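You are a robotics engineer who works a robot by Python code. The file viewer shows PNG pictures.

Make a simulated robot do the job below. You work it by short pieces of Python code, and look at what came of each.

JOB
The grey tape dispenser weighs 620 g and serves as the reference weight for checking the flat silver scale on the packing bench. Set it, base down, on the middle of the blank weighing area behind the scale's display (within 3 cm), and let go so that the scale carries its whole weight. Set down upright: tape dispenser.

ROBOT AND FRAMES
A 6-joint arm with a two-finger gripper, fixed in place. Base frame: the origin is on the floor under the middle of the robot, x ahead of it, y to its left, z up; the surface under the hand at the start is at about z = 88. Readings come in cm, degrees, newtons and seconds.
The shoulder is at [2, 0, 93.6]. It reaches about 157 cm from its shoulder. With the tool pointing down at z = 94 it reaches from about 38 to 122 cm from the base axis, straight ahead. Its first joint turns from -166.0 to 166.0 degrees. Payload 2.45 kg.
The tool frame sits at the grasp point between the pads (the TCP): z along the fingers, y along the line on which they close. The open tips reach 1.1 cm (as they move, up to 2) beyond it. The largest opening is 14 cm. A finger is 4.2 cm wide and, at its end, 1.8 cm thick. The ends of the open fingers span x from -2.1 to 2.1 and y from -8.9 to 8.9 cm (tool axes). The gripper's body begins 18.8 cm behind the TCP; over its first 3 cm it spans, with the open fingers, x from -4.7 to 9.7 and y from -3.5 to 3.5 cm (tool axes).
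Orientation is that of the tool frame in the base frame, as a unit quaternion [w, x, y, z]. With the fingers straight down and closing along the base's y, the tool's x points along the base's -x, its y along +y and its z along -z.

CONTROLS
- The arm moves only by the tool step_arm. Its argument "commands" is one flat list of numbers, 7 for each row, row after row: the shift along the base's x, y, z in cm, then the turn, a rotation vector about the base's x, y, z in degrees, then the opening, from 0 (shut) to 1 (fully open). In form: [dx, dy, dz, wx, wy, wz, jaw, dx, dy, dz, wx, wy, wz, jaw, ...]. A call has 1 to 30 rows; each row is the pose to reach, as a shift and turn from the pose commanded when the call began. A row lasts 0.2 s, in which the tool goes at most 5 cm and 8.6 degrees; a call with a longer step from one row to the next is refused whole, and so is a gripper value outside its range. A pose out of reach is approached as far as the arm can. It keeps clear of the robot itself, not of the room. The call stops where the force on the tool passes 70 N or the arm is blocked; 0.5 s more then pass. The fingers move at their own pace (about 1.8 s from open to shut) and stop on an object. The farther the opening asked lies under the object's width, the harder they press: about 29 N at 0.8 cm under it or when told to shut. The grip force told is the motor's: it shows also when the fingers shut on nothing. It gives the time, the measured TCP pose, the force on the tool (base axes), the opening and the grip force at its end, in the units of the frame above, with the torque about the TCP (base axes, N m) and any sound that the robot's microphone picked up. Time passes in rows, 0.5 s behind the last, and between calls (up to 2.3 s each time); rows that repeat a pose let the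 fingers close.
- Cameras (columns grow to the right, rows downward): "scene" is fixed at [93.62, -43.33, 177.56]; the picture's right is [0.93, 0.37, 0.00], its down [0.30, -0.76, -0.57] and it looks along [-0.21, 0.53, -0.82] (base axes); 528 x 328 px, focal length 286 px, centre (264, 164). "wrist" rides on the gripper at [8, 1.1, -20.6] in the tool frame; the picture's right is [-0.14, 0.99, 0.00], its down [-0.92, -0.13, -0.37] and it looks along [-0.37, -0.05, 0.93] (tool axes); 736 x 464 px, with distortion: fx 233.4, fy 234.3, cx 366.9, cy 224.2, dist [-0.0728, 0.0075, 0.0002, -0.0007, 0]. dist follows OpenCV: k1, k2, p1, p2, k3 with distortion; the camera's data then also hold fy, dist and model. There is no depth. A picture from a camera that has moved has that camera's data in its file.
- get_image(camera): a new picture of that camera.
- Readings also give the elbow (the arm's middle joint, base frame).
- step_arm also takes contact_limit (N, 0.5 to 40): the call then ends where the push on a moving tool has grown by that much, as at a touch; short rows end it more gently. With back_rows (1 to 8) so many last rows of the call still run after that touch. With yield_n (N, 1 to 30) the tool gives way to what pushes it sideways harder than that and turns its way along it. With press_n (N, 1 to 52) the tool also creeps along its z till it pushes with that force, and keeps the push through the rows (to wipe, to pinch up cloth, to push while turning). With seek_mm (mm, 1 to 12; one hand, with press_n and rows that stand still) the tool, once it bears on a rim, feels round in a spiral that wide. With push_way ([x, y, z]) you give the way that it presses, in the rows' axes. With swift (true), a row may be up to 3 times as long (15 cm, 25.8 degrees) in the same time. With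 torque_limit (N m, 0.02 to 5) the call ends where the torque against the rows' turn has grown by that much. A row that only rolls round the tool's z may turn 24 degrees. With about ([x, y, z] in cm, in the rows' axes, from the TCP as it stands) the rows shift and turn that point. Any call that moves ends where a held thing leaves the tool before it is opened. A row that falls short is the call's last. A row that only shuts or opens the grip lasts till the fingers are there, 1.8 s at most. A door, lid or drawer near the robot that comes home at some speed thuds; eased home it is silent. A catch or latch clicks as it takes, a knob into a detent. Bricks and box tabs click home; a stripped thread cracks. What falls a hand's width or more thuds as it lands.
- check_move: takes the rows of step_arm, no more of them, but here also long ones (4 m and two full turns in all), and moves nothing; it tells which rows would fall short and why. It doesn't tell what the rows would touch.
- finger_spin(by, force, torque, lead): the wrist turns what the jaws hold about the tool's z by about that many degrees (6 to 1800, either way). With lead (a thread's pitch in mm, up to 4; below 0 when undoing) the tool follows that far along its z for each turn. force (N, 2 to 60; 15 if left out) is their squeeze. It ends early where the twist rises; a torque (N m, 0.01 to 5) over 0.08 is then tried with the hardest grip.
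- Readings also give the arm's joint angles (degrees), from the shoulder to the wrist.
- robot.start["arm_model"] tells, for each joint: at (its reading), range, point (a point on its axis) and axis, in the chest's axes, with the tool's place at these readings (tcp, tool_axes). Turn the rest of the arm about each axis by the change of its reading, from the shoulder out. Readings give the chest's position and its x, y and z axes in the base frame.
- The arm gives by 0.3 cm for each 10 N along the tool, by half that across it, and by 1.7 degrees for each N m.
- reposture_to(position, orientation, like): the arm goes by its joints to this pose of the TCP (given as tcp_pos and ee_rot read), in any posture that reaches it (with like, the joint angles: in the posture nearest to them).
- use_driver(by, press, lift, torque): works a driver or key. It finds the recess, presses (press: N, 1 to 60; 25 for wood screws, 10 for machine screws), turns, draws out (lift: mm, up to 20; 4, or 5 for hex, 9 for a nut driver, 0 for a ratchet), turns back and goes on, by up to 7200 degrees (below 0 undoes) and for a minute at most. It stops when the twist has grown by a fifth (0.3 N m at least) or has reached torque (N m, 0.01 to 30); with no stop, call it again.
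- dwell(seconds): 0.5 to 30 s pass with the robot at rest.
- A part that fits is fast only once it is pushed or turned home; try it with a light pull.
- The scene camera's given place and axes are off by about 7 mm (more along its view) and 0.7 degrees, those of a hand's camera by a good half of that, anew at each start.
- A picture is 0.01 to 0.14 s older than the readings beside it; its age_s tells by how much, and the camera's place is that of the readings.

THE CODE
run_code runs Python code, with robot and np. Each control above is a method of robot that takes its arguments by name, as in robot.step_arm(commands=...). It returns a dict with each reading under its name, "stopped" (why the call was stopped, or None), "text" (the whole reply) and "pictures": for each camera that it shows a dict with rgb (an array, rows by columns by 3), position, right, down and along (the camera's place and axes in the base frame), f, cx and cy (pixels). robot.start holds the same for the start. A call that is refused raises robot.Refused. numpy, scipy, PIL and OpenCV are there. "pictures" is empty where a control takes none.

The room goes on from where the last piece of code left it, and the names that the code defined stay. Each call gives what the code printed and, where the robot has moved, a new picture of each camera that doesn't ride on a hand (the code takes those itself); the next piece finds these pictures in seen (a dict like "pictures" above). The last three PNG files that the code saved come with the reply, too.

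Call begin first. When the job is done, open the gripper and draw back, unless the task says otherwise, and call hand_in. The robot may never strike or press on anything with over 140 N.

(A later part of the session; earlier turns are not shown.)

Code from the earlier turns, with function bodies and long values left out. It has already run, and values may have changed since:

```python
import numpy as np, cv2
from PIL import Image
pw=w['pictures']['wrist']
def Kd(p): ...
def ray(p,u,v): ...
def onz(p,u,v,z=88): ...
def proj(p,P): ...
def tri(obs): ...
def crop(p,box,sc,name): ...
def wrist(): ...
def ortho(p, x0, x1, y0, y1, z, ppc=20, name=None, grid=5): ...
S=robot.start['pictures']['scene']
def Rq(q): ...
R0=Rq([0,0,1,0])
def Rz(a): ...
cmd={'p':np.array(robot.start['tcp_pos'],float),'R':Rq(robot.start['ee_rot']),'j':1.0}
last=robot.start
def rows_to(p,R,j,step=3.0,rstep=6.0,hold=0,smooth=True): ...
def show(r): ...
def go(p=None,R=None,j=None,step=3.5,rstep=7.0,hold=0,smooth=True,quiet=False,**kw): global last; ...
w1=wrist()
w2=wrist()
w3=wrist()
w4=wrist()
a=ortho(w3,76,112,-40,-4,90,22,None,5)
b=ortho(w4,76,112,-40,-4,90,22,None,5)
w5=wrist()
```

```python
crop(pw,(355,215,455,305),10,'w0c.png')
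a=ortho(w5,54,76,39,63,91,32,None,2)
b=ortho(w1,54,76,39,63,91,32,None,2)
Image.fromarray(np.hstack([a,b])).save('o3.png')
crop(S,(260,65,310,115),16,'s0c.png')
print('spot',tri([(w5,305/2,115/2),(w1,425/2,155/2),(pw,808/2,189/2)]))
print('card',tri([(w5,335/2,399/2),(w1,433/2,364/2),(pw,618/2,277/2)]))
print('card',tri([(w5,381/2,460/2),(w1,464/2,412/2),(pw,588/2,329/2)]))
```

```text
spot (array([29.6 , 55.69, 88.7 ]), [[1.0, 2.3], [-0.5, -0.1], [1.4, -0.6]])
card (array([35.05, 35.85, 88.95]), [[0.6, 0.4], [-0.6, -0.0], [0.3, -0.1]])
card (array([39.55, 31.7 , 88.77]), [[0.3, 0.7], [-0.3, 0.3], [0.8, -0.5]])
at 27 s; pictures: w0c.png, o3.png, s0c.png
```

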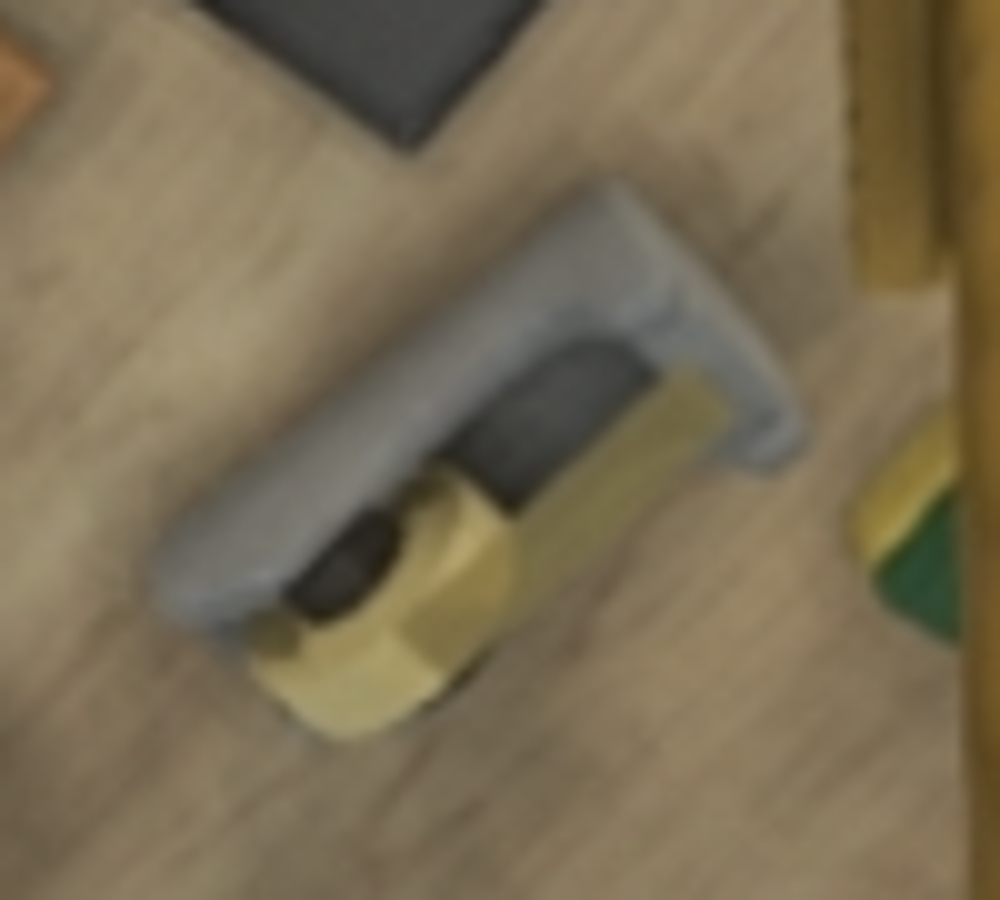

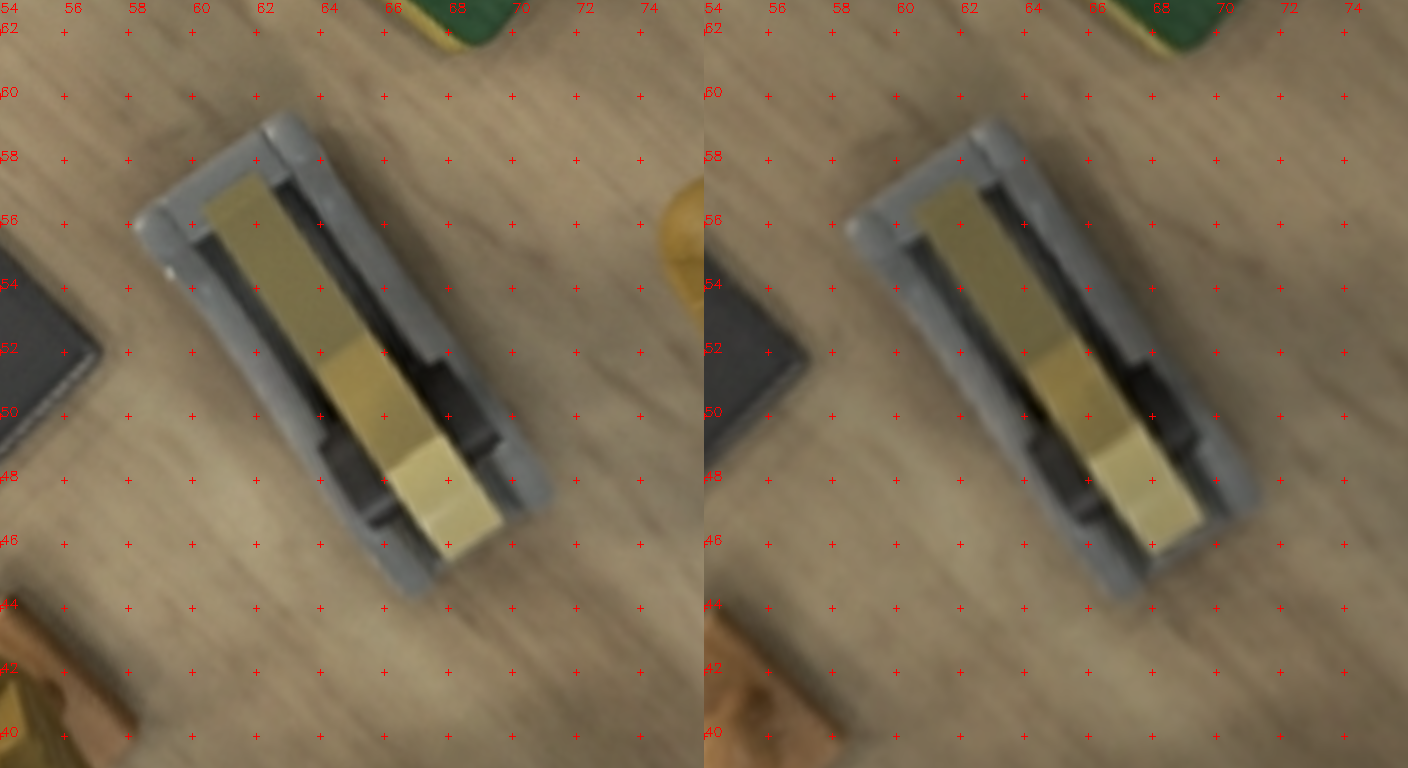

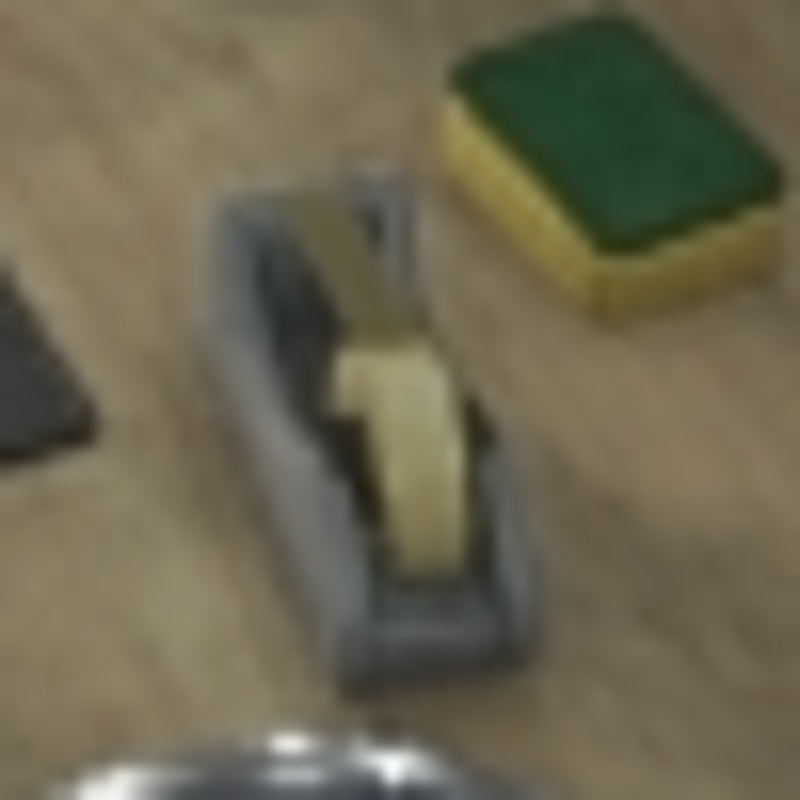

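```python
f0=lambda x,y:(355+x/10-.5,215+y/10-.5)
f5=lambda x,y:(290+x/6-.5,110+y/6-.5)
fs=lambda x,y:(260+x/16-.5,65+y/16-.5)
print('base corners',onz(pw,*f0(612,175),88.4),onz(pw,*f0(148,565),88.4))
print('tape tip L',tri([(pw,*f0(685,368)),(w5,*f5(395,200))]))
print('tape tip R',tri([(pw,*f0(735,418)),(w5,*f5(482,185))]))
print('tape on roll L',tri([(pw,*f0(400,632)),(w5,*f5(470,612))]))
print('hub L',tri([(pw,*f0(385,505)),(w5,*f5(410,552))]))
print('rear corners',onz(w5,*f5(432,752),90),onz(w5,*f5(648,722),90),onz(S,*fs(340,700),88.4),onz(S,*fs(535,665),88.4))
Rg=Rz(-56)*R0
r=go([64.8,51.3,98.5],Rg,j=0.65,hold=5)
w6=wrist()
Image.fromarray(w6['rgb']).resize((1472,928),Image.LANCZOS).save('w6.png')
ortho(w6,54,76,39,63,91,32,'o4.png',2);
```

```text
base corners [58.6  55.77 88.4 ] [67.62 43.63 88.4 ]
tape tip L (array([60.52, 56.43, 94.11]), [[1.5, -0.8], [-0.0, 2.9]])
tape tip R (array([62.05, 57.48, 93.9 ]), [[1.3, -0.7], [-0.1, 2.6]])
tape on roll L (array([65.42, 49.48, 95.48]), [[0.4, -0.4], [0.1, 1.0]])
hub L (array([63.85, 49.52, 92.9 ]), [[0.2, -0.2], [0.1, 0.5]])
rear corners [66.84 43.86 90.  ] [71.8  47.07 90.  ] [66.53 44.46 88.4 ] [71.06 47.73 88.4 ]
{'time': 28.4, 'tcp_pos': [65.03, 51.38, 98.61], 'ee_rot': [0.001, 0.47, 0.883, 0.0], 'contact_force': [0.1, -0.6, -0.1], 'torque': [-0.01, 0.03, -0.01], 'gripper_width': 9.06, 'finger_force': 0.0, 'joint angles': [-39.2, 23.4, 0.0, 98.9, -0.2, 57.7, 95.4], 'stopped': None}
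at 28 s; pictures: scene, w6.png, o4.png
```

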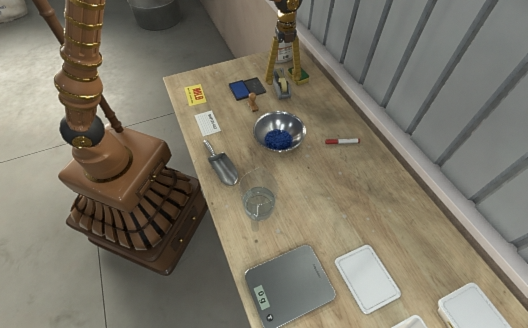

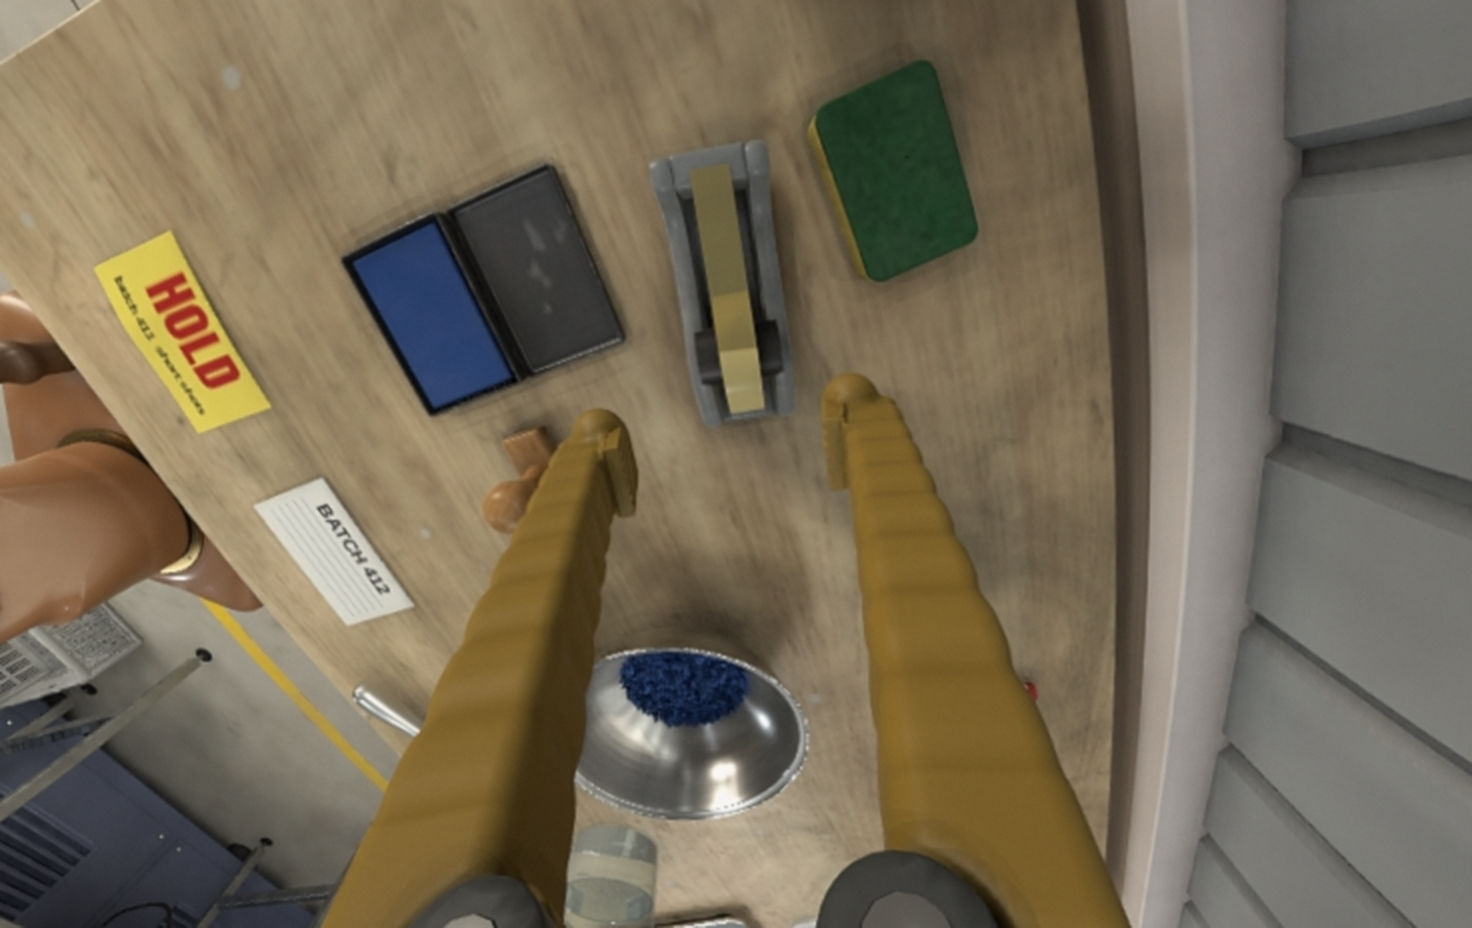

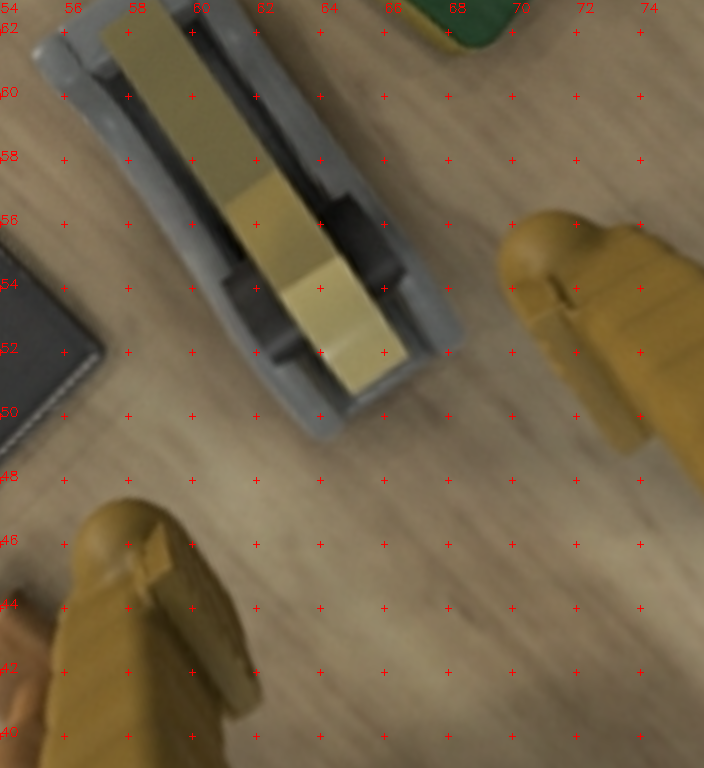

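```python
print(last['text'])
s6=seen['scene']
r=robot.dwell(seconds=2); print(r['text'])
w7=wrist(); s7=robot.get_image(camera='scene')['pictures']['scene']
ims=[np.array(Image.fromarray(p['rgb']).crop((240,40,330,130)).resize((540,540),Image.BICUBIC)) for p in (S,s6,s7)]
Image.fromarray(np.hstack(ims)).save('scmp.png')
Image.fromarray(np.hstack([ortho(p,50,74,41,69,91,22,None,2) for p in (w5,w6,w7)])).save('o5.png')
```

```text
time: 28.4
tcp_pos: [65.03, 51.38, 98.61]
ee_rot: [0.001, 0.47, 0.883, 0.0]
contact_force: [0.1, -0.6, -0.1]
mean force: [0.3, 0.17, -0.13]
torque: [-0.01, 0.03, -0.01]
gripper_width: 9.06
finger_force: 0.0
joint angles: [-39.2, 23.4, 0.0, 98.9, -0.2, 57.7, 95.4]
elbow: [26.87, 20.33, 155.91]
joints allow a turn about the tool's z of: [70.0, -260.0]
chest position: [-0.15, 0.05, 93.56]
chest axes: [[1.0, 0.0, -0.0001], [0.0, 1.0, -0.0001], [0.0001, 0.0001, 1.0]]
time: 30.4
tcp_pos: [65.03, 51.38, 98.61]
ee_rot: [0.001, 0.47, 0.883, 0.0]
contact_force: [-0.1, -0.6, -0.4]
mean force: [0.0, 0.02, 0.01]
torque: [-0.02, 0.0, 0.02]
gripper_width: 9.06
finger_force: 0.2
joint angles: [-39.2, 23.4, 0.0, 98.9, -0.2, 57.7, 95.4]
elbow: [27.1, 20.57, 156.14]
chest position: [-0.15, 0.05, 93.56]
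chest axes: [[1.0, 0.0, -0.0001], [0.0, 1.0, -0.0001], [0.0001, 0.0001, 1.0]]
at 30 s; pictures: scene, scmp.png, o5.png
```

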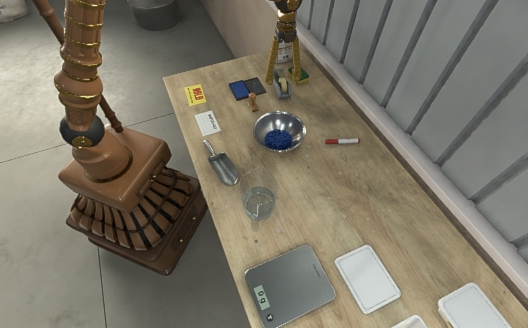

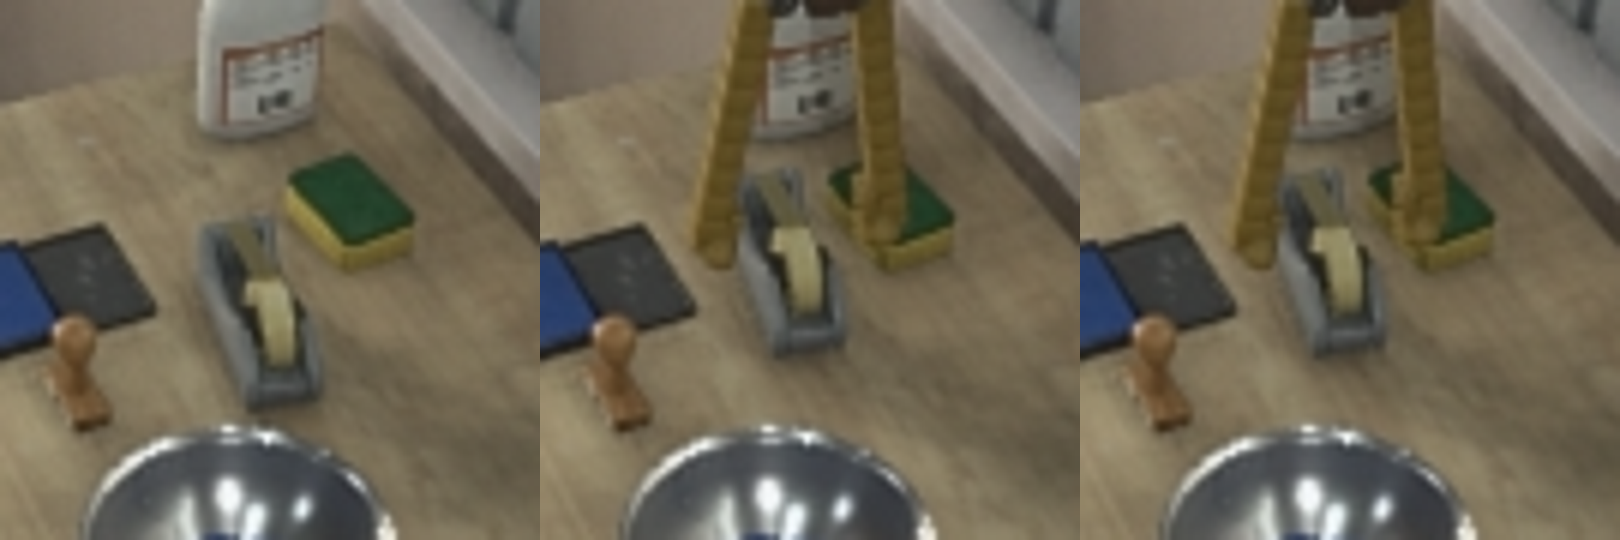

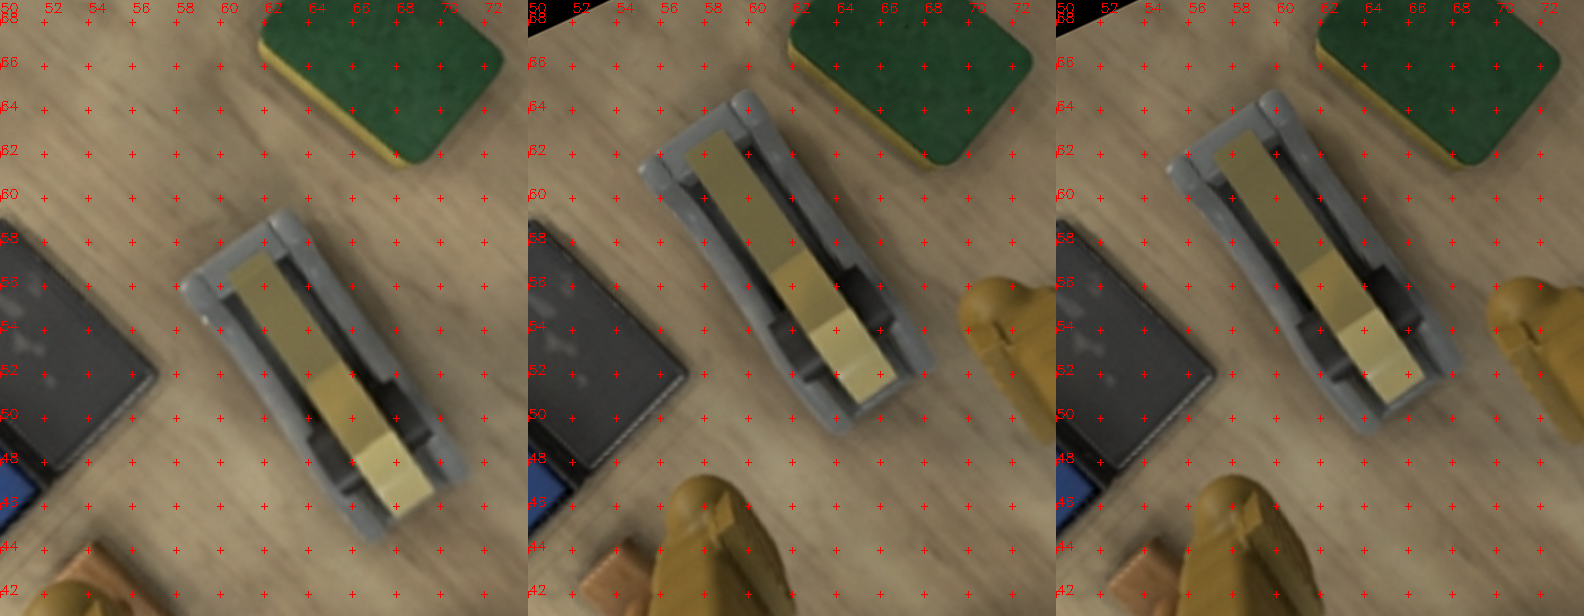

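```python
r=go([61.8,56.2,99],Rg,j=0.55,hold=4)
w8=wrist()
Image.fromarray(w8['rgb']).resize((1472,928),Image.LANCZOS).save('w8.png')
def overlay(p,z,c,yaw,half,name=None,ppc=32,rad=12):
    im=ortho(p,c[0]-rad,c[0]+rad,c[1]-rad,c[1]+rad,z,ppc,None,2)
    a=np.array([np.cos(np.radians(yaw)),np.sin(np.radians(yaw))]);l=np.array([-a[1],a[0]])
    T=lambda q:(int((q[0]+rad)*ppc),int((rad-q[1])*ppc))
    cv2.line(im,T(-10*l),T(10*l),(0,255,255),1);cv2.line(im,T(-8*a),T(8*a),(0,255,255),1)
    for s in(-1,1):
        pts=np.array([T(s*half*a+2.1*l),T(s*(half+1.8)*a+2.1*l),T(s*(half+1.8)*a-2.1*l),T(s*half*a-2.1*l)])
        cv2.polylines(im,[pts],True,(0,255,0),1)
    if name: Image.fromarray(im).save(name)
    return im
Image.fromarray(np.hstack([overlay(w8,z,r['tcp_pos'],34,r['gripper_width']/2) for z in (89,91)])).save('o6.png')
```

```text
{'time': 31.9, 'tcp_pos': [62.06, 56.35, 99.09], 'ee_rot': [0.002, 0.47, 0.883, -0.001], 'contact_force': [0.2, 0.2, -0.2], 'torque': [0.0, 0.0, -0.02], 'gripper_width': 7.67, 'finger_force': 0.1, 'joint angles': [-43.3, 24.0, 0.0, 97.4, -0.2, 58.6, 99.4], 'stopped': None}
at 32 s; pictures: scene, w8.png, o6.png
```

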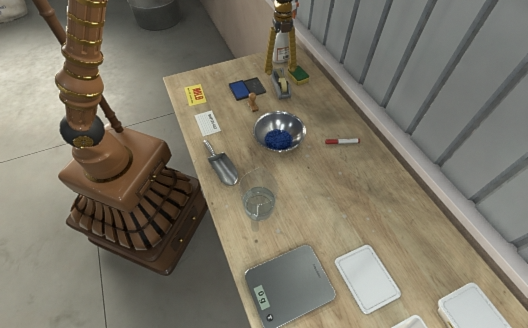

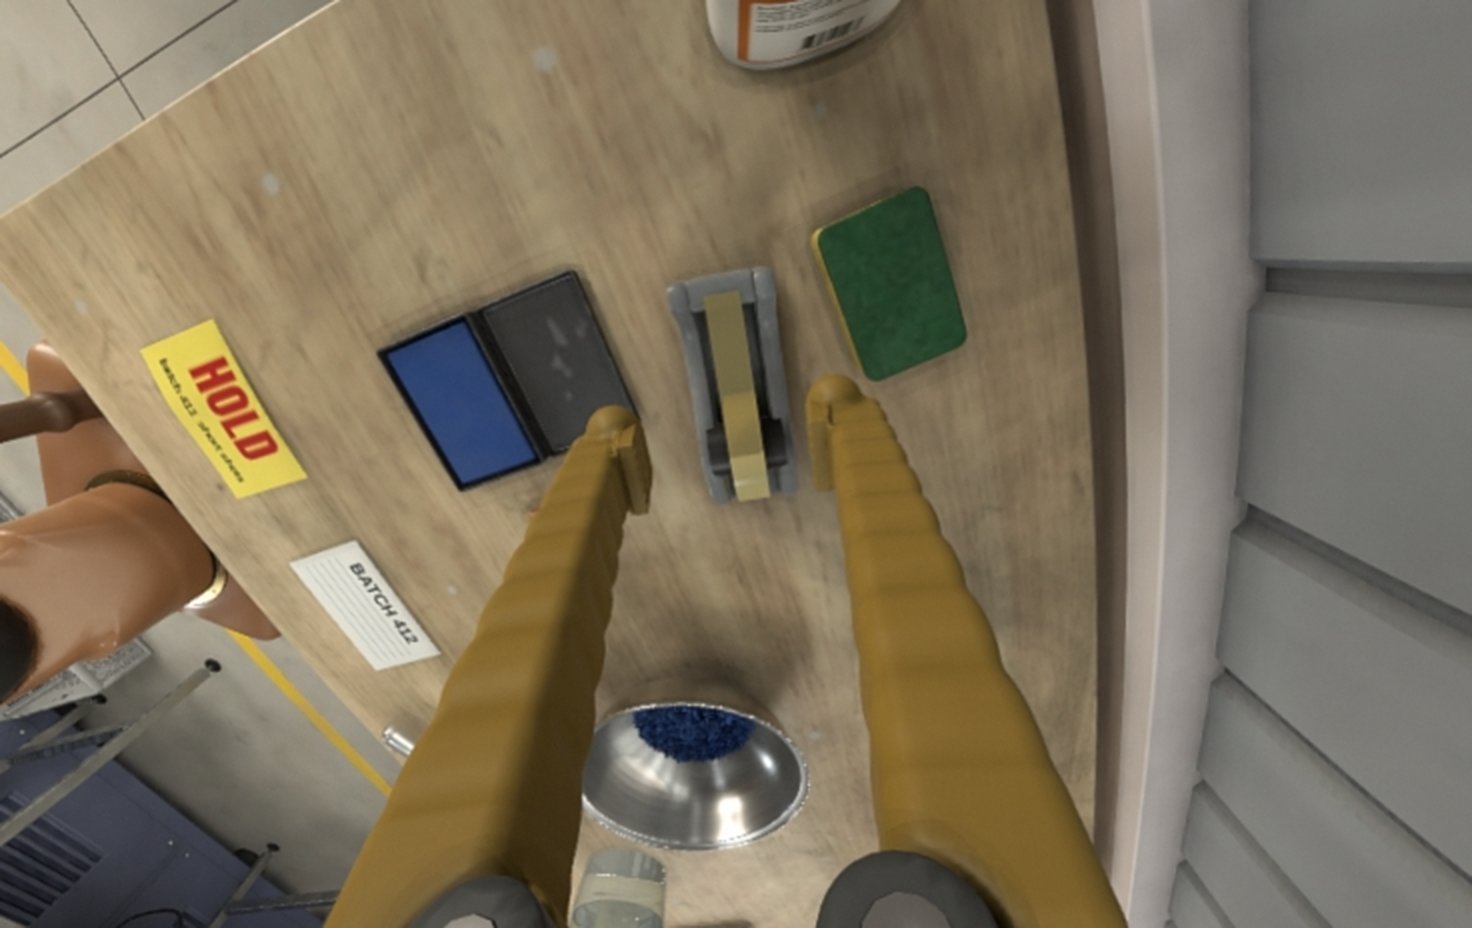

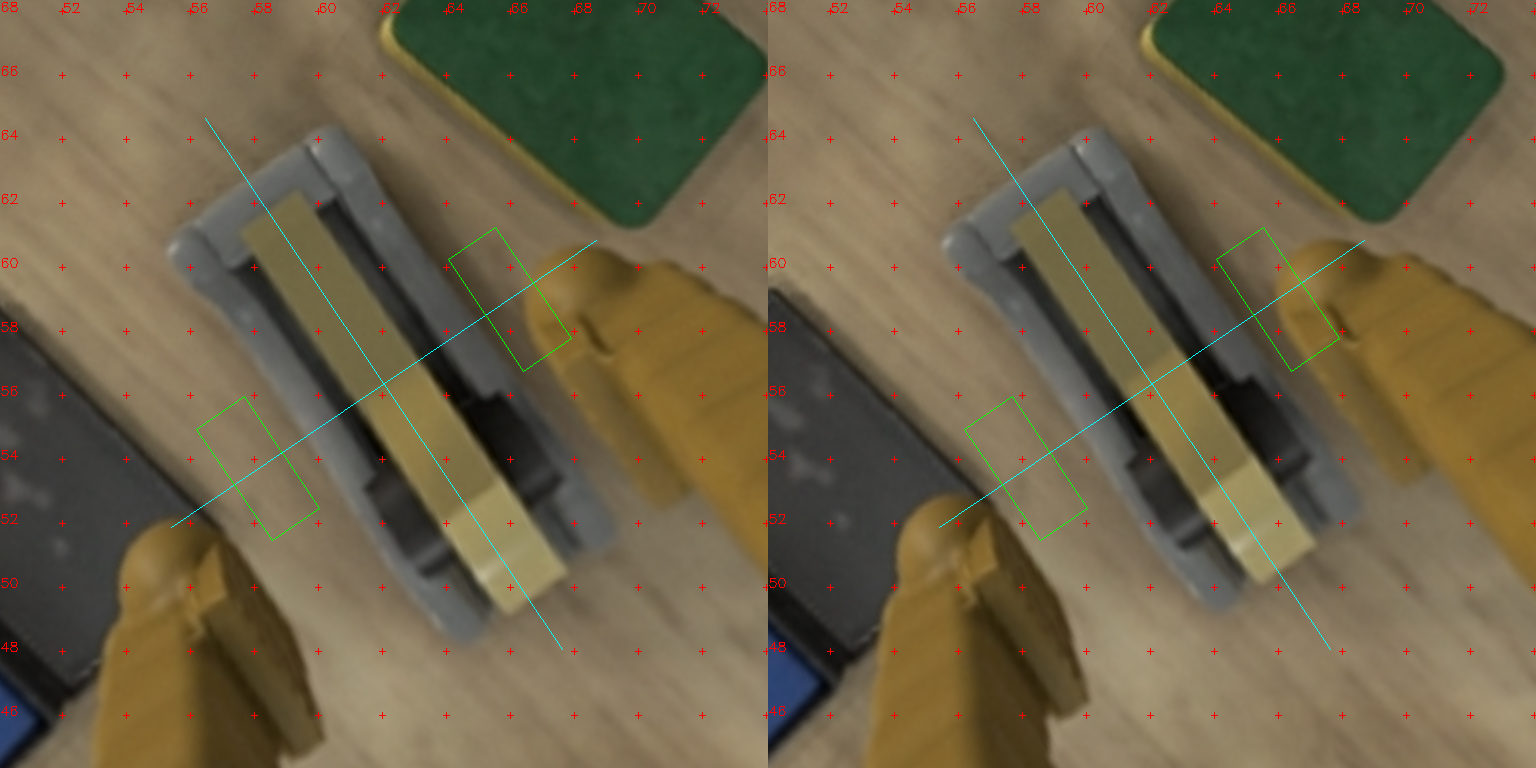

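```python
r=go([62.1,56.2,93],Rg,smooth=False,step=0.6,contact_limit=5)
w9=wrist()
crop(w9,(270,110,470,320),5,'w9c.png')
```

```text
{'time': 34.8, 'tcp_pos': [62.16, 56.24, 92.82], 'ee_rot': [0.001, 0.47, 0.883, -0.002], 'contact_force': [0.4, -0.1, -0.2], 'torque': [0.03, 0.01, 0.0], 'gripper_width': 7.67, 'finger_force': 0.1, 'joint angles': [-43.1, 26.5, 0.0, 100.5, -0.2, 53.1, 99.3], 'stopped': None}
at 35 s; pictures: scene, w9c.png
```

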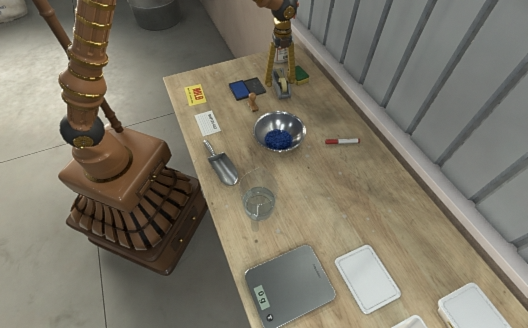

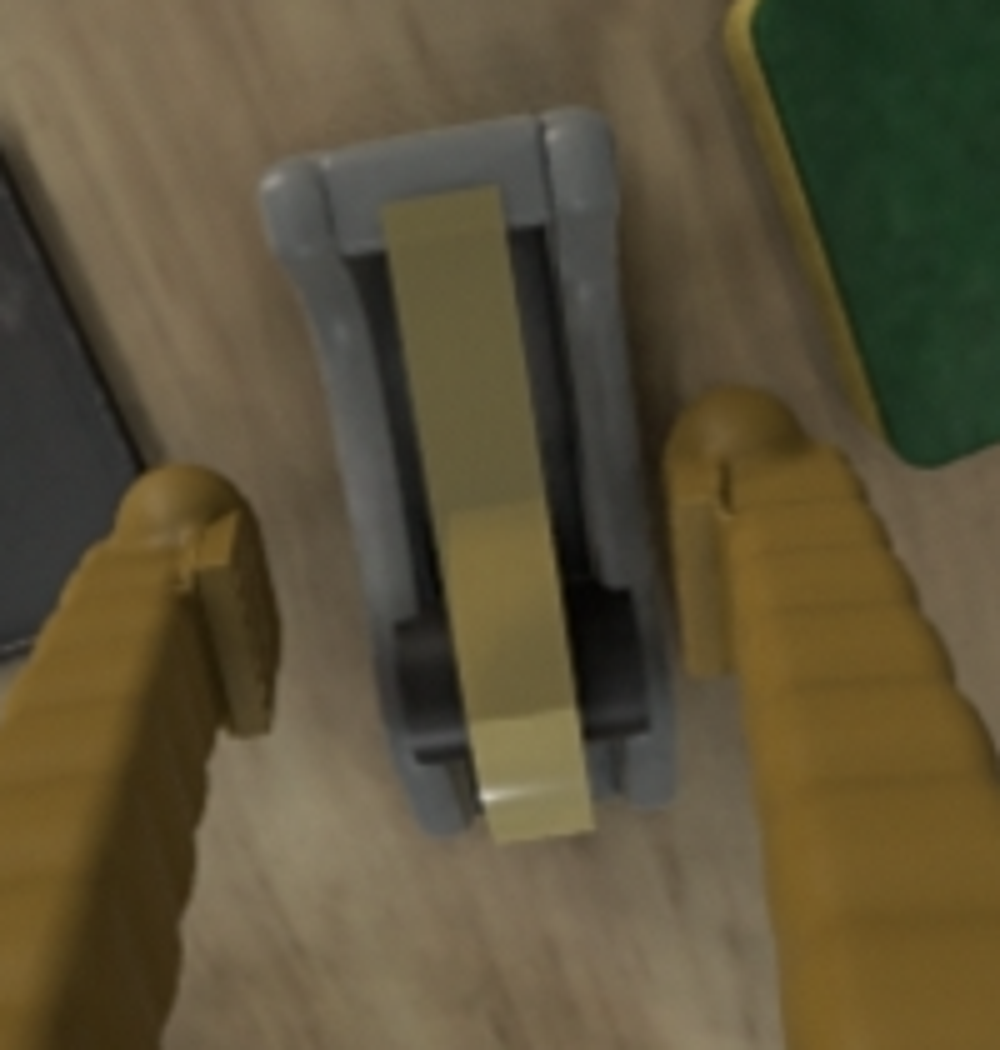

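```python
av=np.array([np.cos(np.radians(34)),np.sin(np.radians(34)),0]); lv=np.array([-av[1],av[0],0])
pg=cmd['p']+0.6*av
r=go(pg,Rg,hold=1)
r=go([pg[0],pg[1],90.3],Rg,smooth=False,step=0.25,contact_limit=3)
print(r['text'])
w10=wrist()
crop(w10,(270,110,470,320),5,'w10c.png')
crop(robot.get_image(camera='scene')['pictures']['scene'],(255,60,315,115),14,'s10c.png')
```

```text
{'time': 35.4, 'tcp_pos': [62.7, 56.57, 92.83], 'ee_rot': [0.001, 0.47, 0.883, -0.001], 'contact_force': [0.4, 0.3, 0.2], 'torque': [0.01, -0.02, 0.0], 'gripper_width': 7.67, 'finger_force': 0.0, 'joint angles': [-43.0, 26.9, 0.0, 99.7, -0.2, 53.5, 99.2], 'stopped': None}
{'time': 37.9, 'tcp_pos': [62.71, 56.74, 90.23], 'ee_rot': [0.002, 0.47, 0.883, -0.001], 'contact_force': [-0.2, 0.7, 1.2], 'torque': [0.05, 0.01, 0.01], 'gripper_width': 7.67, 'finger_force': 0.1, 'joint angles': [-43.1, 28.1, 0.0, 100.8, -0.2, 51.1, 99.2], 'stopped': None}
time: 37.9
tcp_pos: [62.71, 56.74, 90.23]
ee_rot: [0.002, 0.47, 0.883, -0.001]
contact_force: [-0.2, 0.7, 1.2]
torque: [0.05, 0.01, 0.01]
gripper_width: 7.67
finger_force: 0.1
joint angles: [-43.1, 28.1, 0.0, 100.8, -0.2, 51.1, 99.2]
elbow: [29.35, 25.35, 153.29]
joints allow a turn about the tool's z of: [70.0, -270.0]
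chest position: [-0.15, 0.05, 93.56]
chest axes: [[1.0, 0.0, -0.0001], [0.0, 1.0, -0.0001], [0.0001, 0.0001, 1.0]]
at 38 s; pictures: scene, w10c.png, s10c.png
```

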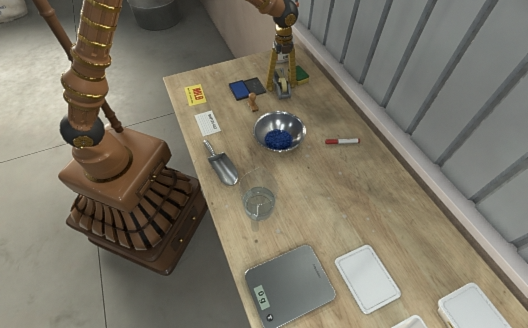

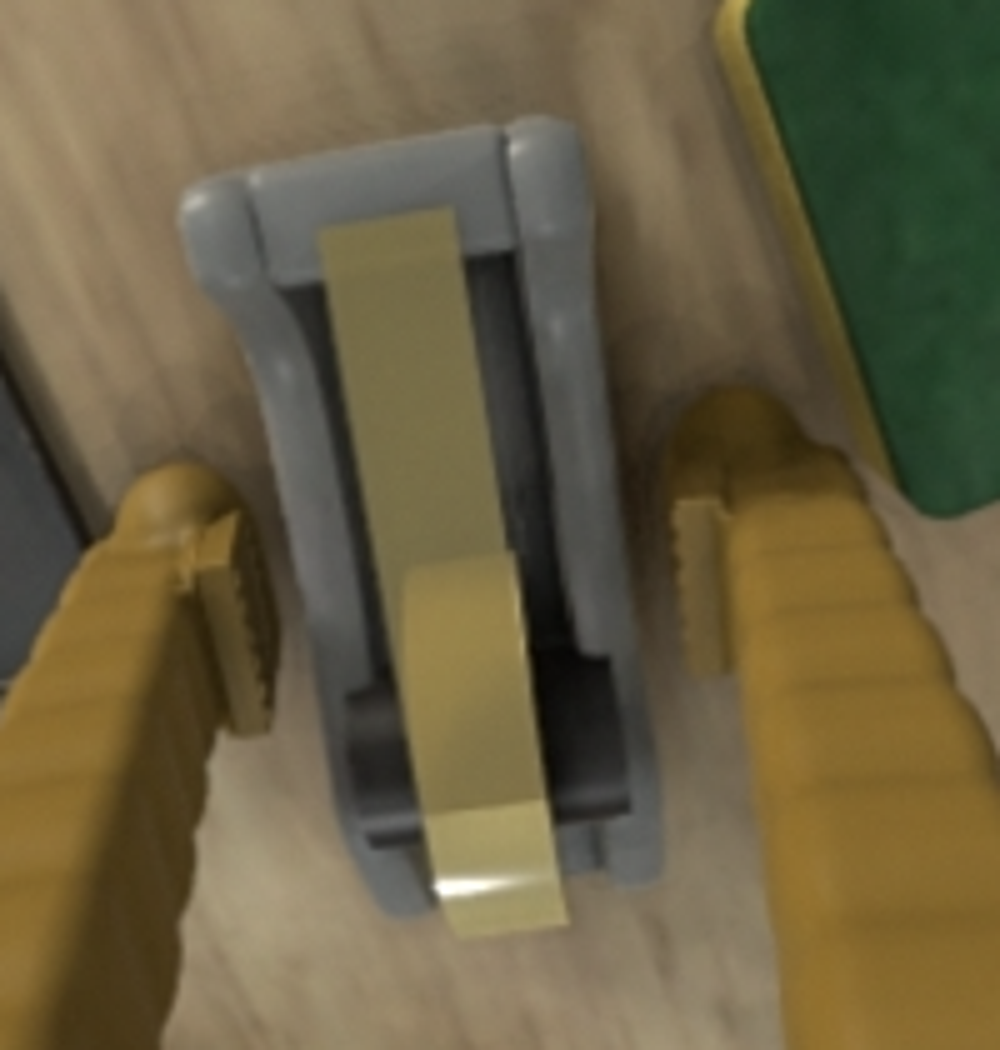

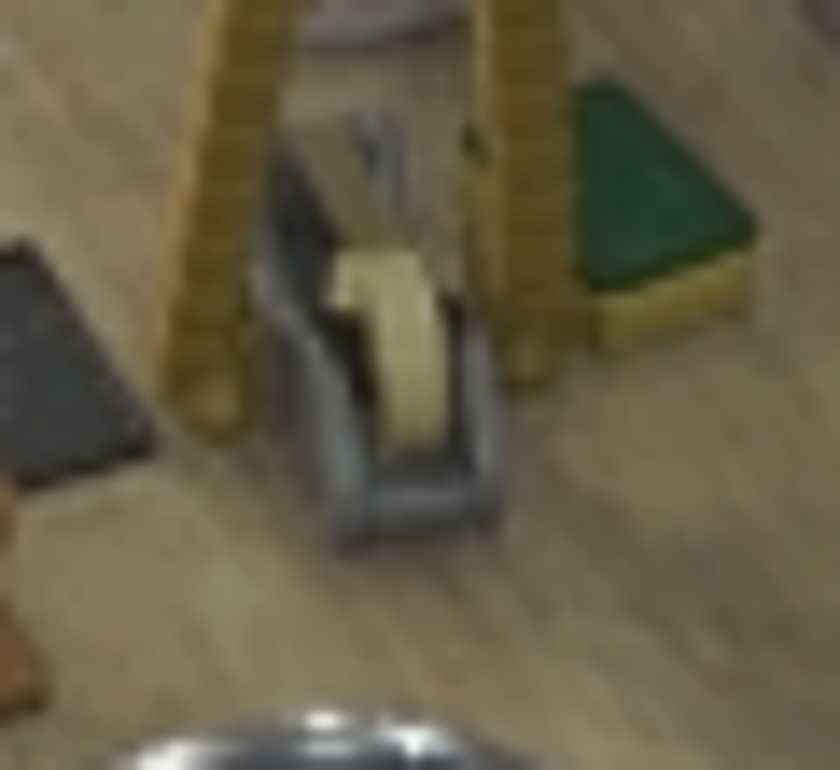

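```python
r=robot.dwell(seconds=0.8); print(r.get('mean force'))
rows=[[0,0,0,0,0,0,j] for j in (0.5,0.46,0.42,0.38,0.3,0.2,0.0,0.0,0.0,0.0)]
r=robot.step_arm(commands=[float(x) for row in rows for x in row]); cmd['j']=0.0
print(r['text'])
w11=wrist(); pgrip=np.array(r['tcp_pos'])
if 5<r['gripper_width']<7 and not r['stopped']:
    r=go(cmd['p']+[0,0,2.5],step=0.7,hold=5); print(r['text'])
w12=wrist()
ims=[np.array(Image.fromarray(p['rgb']).crop((270,110,470,320)).resize((800,840),Image.BICUBIC)) for p in (w11,w12)]
Image.fromarray(np.hstack(ims)).save('cmp.png')
```

```text
[0.13, -0.07, -0.23]
time: 42.3
tcp_pos: [62.7, 56.69, 90.19]
ee_rot: [0.001, 0.47, 0.883, -0.001]
contact_force: [0.2, -1.6, 0.0]
mean force: [0.23, -0.24, 0.22]
torque: [-0.03, 0.18, -0.11]
gripper_width: 6.11
finger_force: 27.0
joint angles: [-43.0, 28.1, 0.0, 100.9, -0.2, 51.1, 99.2]
elbow: [29.35, 25.35, 153.29]
joints allow a turn about the tool's z of: [70.0, -270.0]
chest position: [-0.15, 0.05, 93.56]
chest axes: [[1.0, 0.0, -0.0001], [0.0, 1.0, -0.0001], [0.0001, 0.0001, 1.0]]
{'time': 44.6, 'tcp_pos': [62.69, 56.61, 92.88], 'ee_rot': [0.001, 0.47, 0.883, 0.0], 'contact_force': [0.2, -0.4, -5.7], 'torque': [-0.04, 0.0, 0.01], 'gripper_width': 6.11, 'finger_force': 27.6, 'joint angles': [-43.0, 26.9, 0.0, 99.7, -0.2, 53.4, 99.2], 'stopped': None}
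time: 44.6
tcp_pos: [62.69, 56.61, 92.88]
ee_rot: [0.001, 0.47, 0.883, 0.0]
contact_force: [0.2, -0.4, -5.7]
mean force: [-0.17, 0.04, -6.34]
torque: [-0.04, 0.0, 0.01]
gripper_width: 6.11
finger_force: 27.6
joint angles: [-43.0, 26.9, 0.0, 99.7, -0.2, 53.4, 99.2]
elbow: [28.37, 24.74, 153.77]
joints allow a turn about the tool's z of: [70.0, -270.0]
chest position: [-0.15, 0.05, 93.56]
chest axes: [[1.0, 0.0, -0.0001], [0.0, 1.0, -0.0001], [0.0001, 0.0001, 1.0]]
at 45 s; pictures: scene, cmp.png
```

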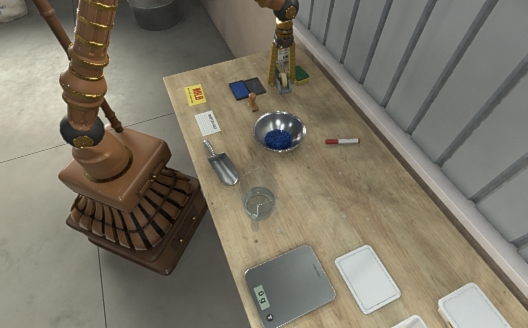

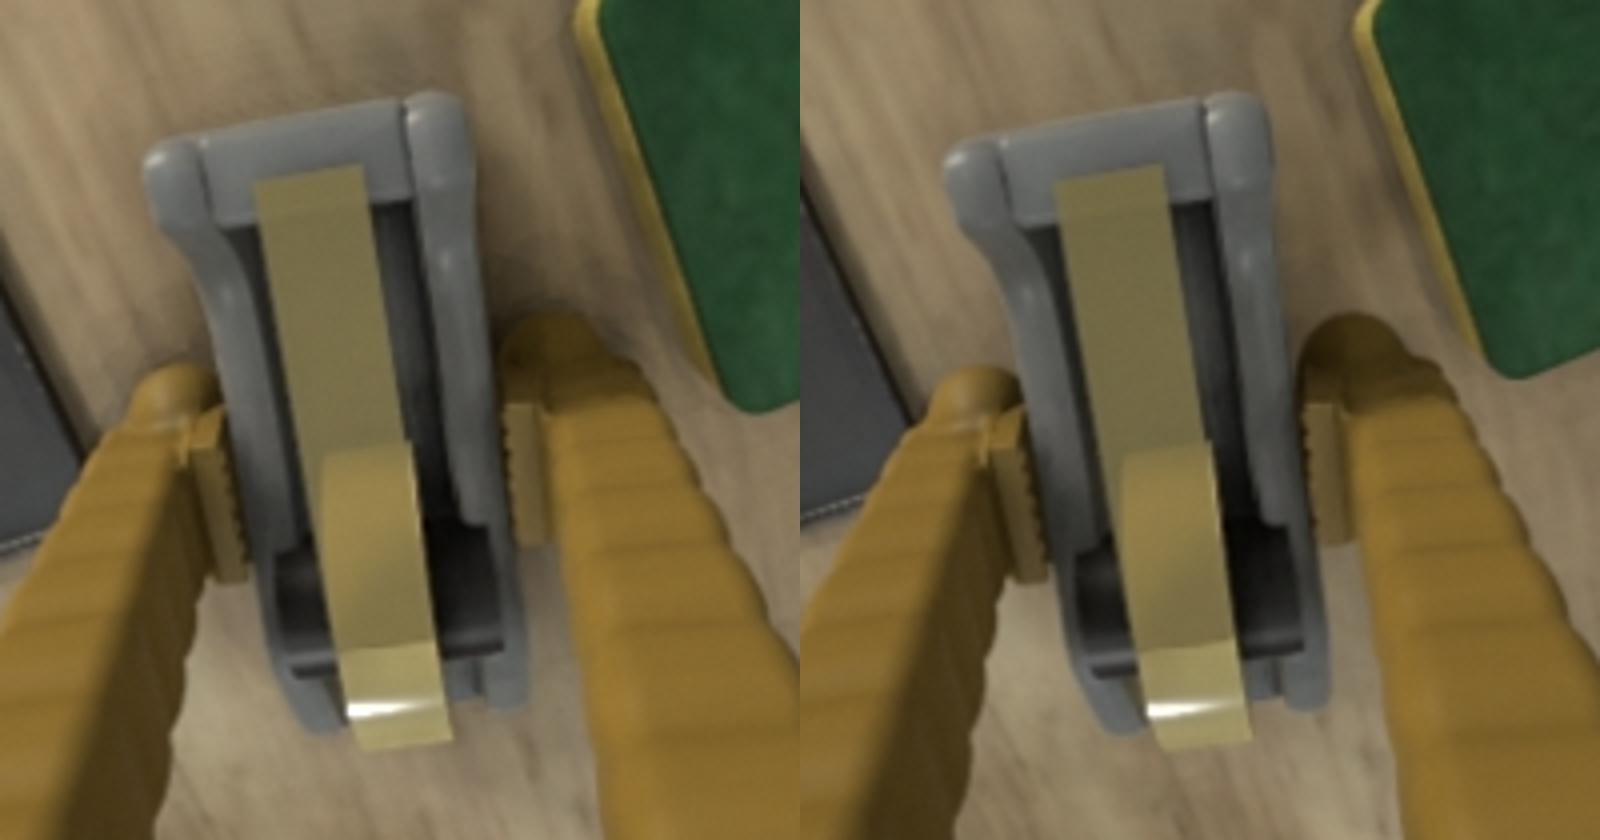

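```python
def chk(r): 
    assert not r['stopped'] and 5.7<r['gripper_width']<6.5, r['text']
r=go([63.5,55.5,112],step=2.0); chk(r)
r=go([88,33,112],Rz(-50)*R0,step=2.5); chk(r)
r=go([98,3,112],Rz(-44.5)*R0,step=2.5); chk(r)
r=go([94.6,-21.9,110],step=2.5,hold=3); chk(r)
print(r.get('mean force'))
w13=wrist()
Image.fromarray(w13['rgb']).resize((1472,928),Image.LANCZOS).save('w13.png')
```

```text
{'time': 48.1, 'tcp_pos': [63.54, 55.52, 111.98], 'ee_rot': [0.001, 0.47, 0.883, 0.0], 'contact_force': [0.2, 0.2, -5.5], 'torque': [0.01, -0.01, 0.0], 'gripper_width': 6.11, 'finger_force': 27.0, 'joint angles': [-42.1, 20.8, 0.0, 88.2, -0.1, 71.1, 98.2], 'stopped': None}
{'time': 52.4, 'tcp_pos': [88.06, 33.07, 112.07], 'ee_rot': [0.001, 0.422, 0.906, -0.001], 'contact_force': [0.9, -0.4, -6.9], 'torque': [-0.01, -0.01, -0.03], 'gripper_width': 6.11, 'finger_force': 27.4, 'joint angles': [-21.0, 28.6, 0.0, 75.5, -0.1, 76.0, 71.1], 'stopped': None}
{'time': 56.6, 'tcp_pos': [98.07, 2.91, 111.85], 'ee_rot': [0.002, 0.381, 0.925, -0.002], 'contact_force': [0.7, 0.5, -5.7], 'torque': [0.03, 0.0, -0.03], 'gripper_width': 6.11, 'finger_force': 27.3, 'joint angles': [-1.8, 32.0, 0.0, 69.7, -0.3, 78.2, 46.6], 'stopped': None}
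{'time': 60.4, 'tcp_pos': [94.68, -21.84, 110.03], 'ee_rot': [0.002, 0.381, 0.925, -0.002], 'contact_force': [-0.1, 0.5, -6.2], 'torque': [0.02, -0.03, -0.02], 'gripper_width': 6.11, 'finger_force': 26.5, 'joint angles': [13.2, 31.4, 0.0, 72.7, -0.3, 75.6, 31.6], 'stopped': None}
[-0.2, -0.27, -6.23]
at 60 s; pictures: scene, w13.png
```

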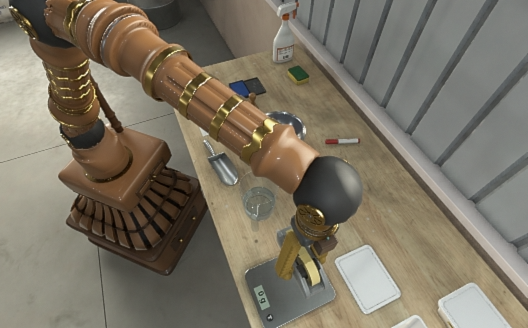

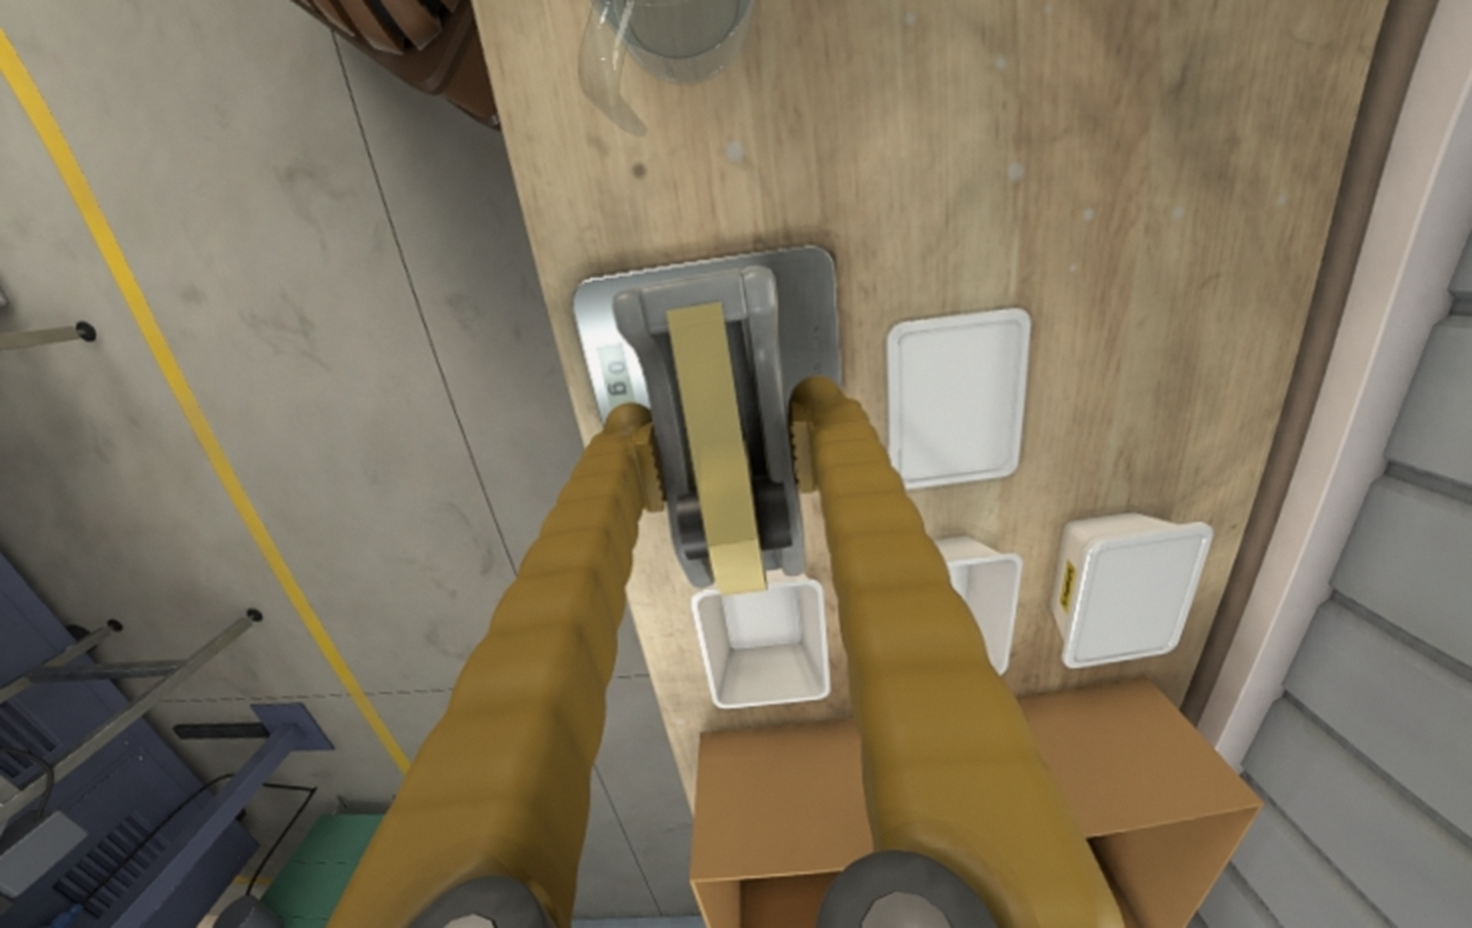

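```python
r=go([94.85,-21.7,95],step=2.0,hold=3); chk(r)
w14=wrist()
sc=robot.get_image(camera='scene')['pictures']['scene']
a=ortho(w14,76,112,-40,-4,90,22,None,5)
b=ortho(w4,76,112,-40,-4,90,22,None,5)
Image.fromarray(np.hstack([a,b])).save('o7.png')
crop(sc,(230,215,370,328),7,'s14c.png')
```

```text
{'time': 63.5, 'tcp_pos': [94.71, -21.82, 95.05], 'ee_rot': [0.002, 0.381, 0.925, -0.002], 'contact_force': [0.0, 0.1, -6.3], 'torque': [0.01, -0.04, 0.01], 'gripper_width': 6.11, 'finger_force': 26.6, 'joint angles': [13.0, 35.1, 0.0, 82.4, -0.3, 62.3, 31.8], 'stopped': None}
at 64 s; pictures: scene, o7.png, s14c.png
```

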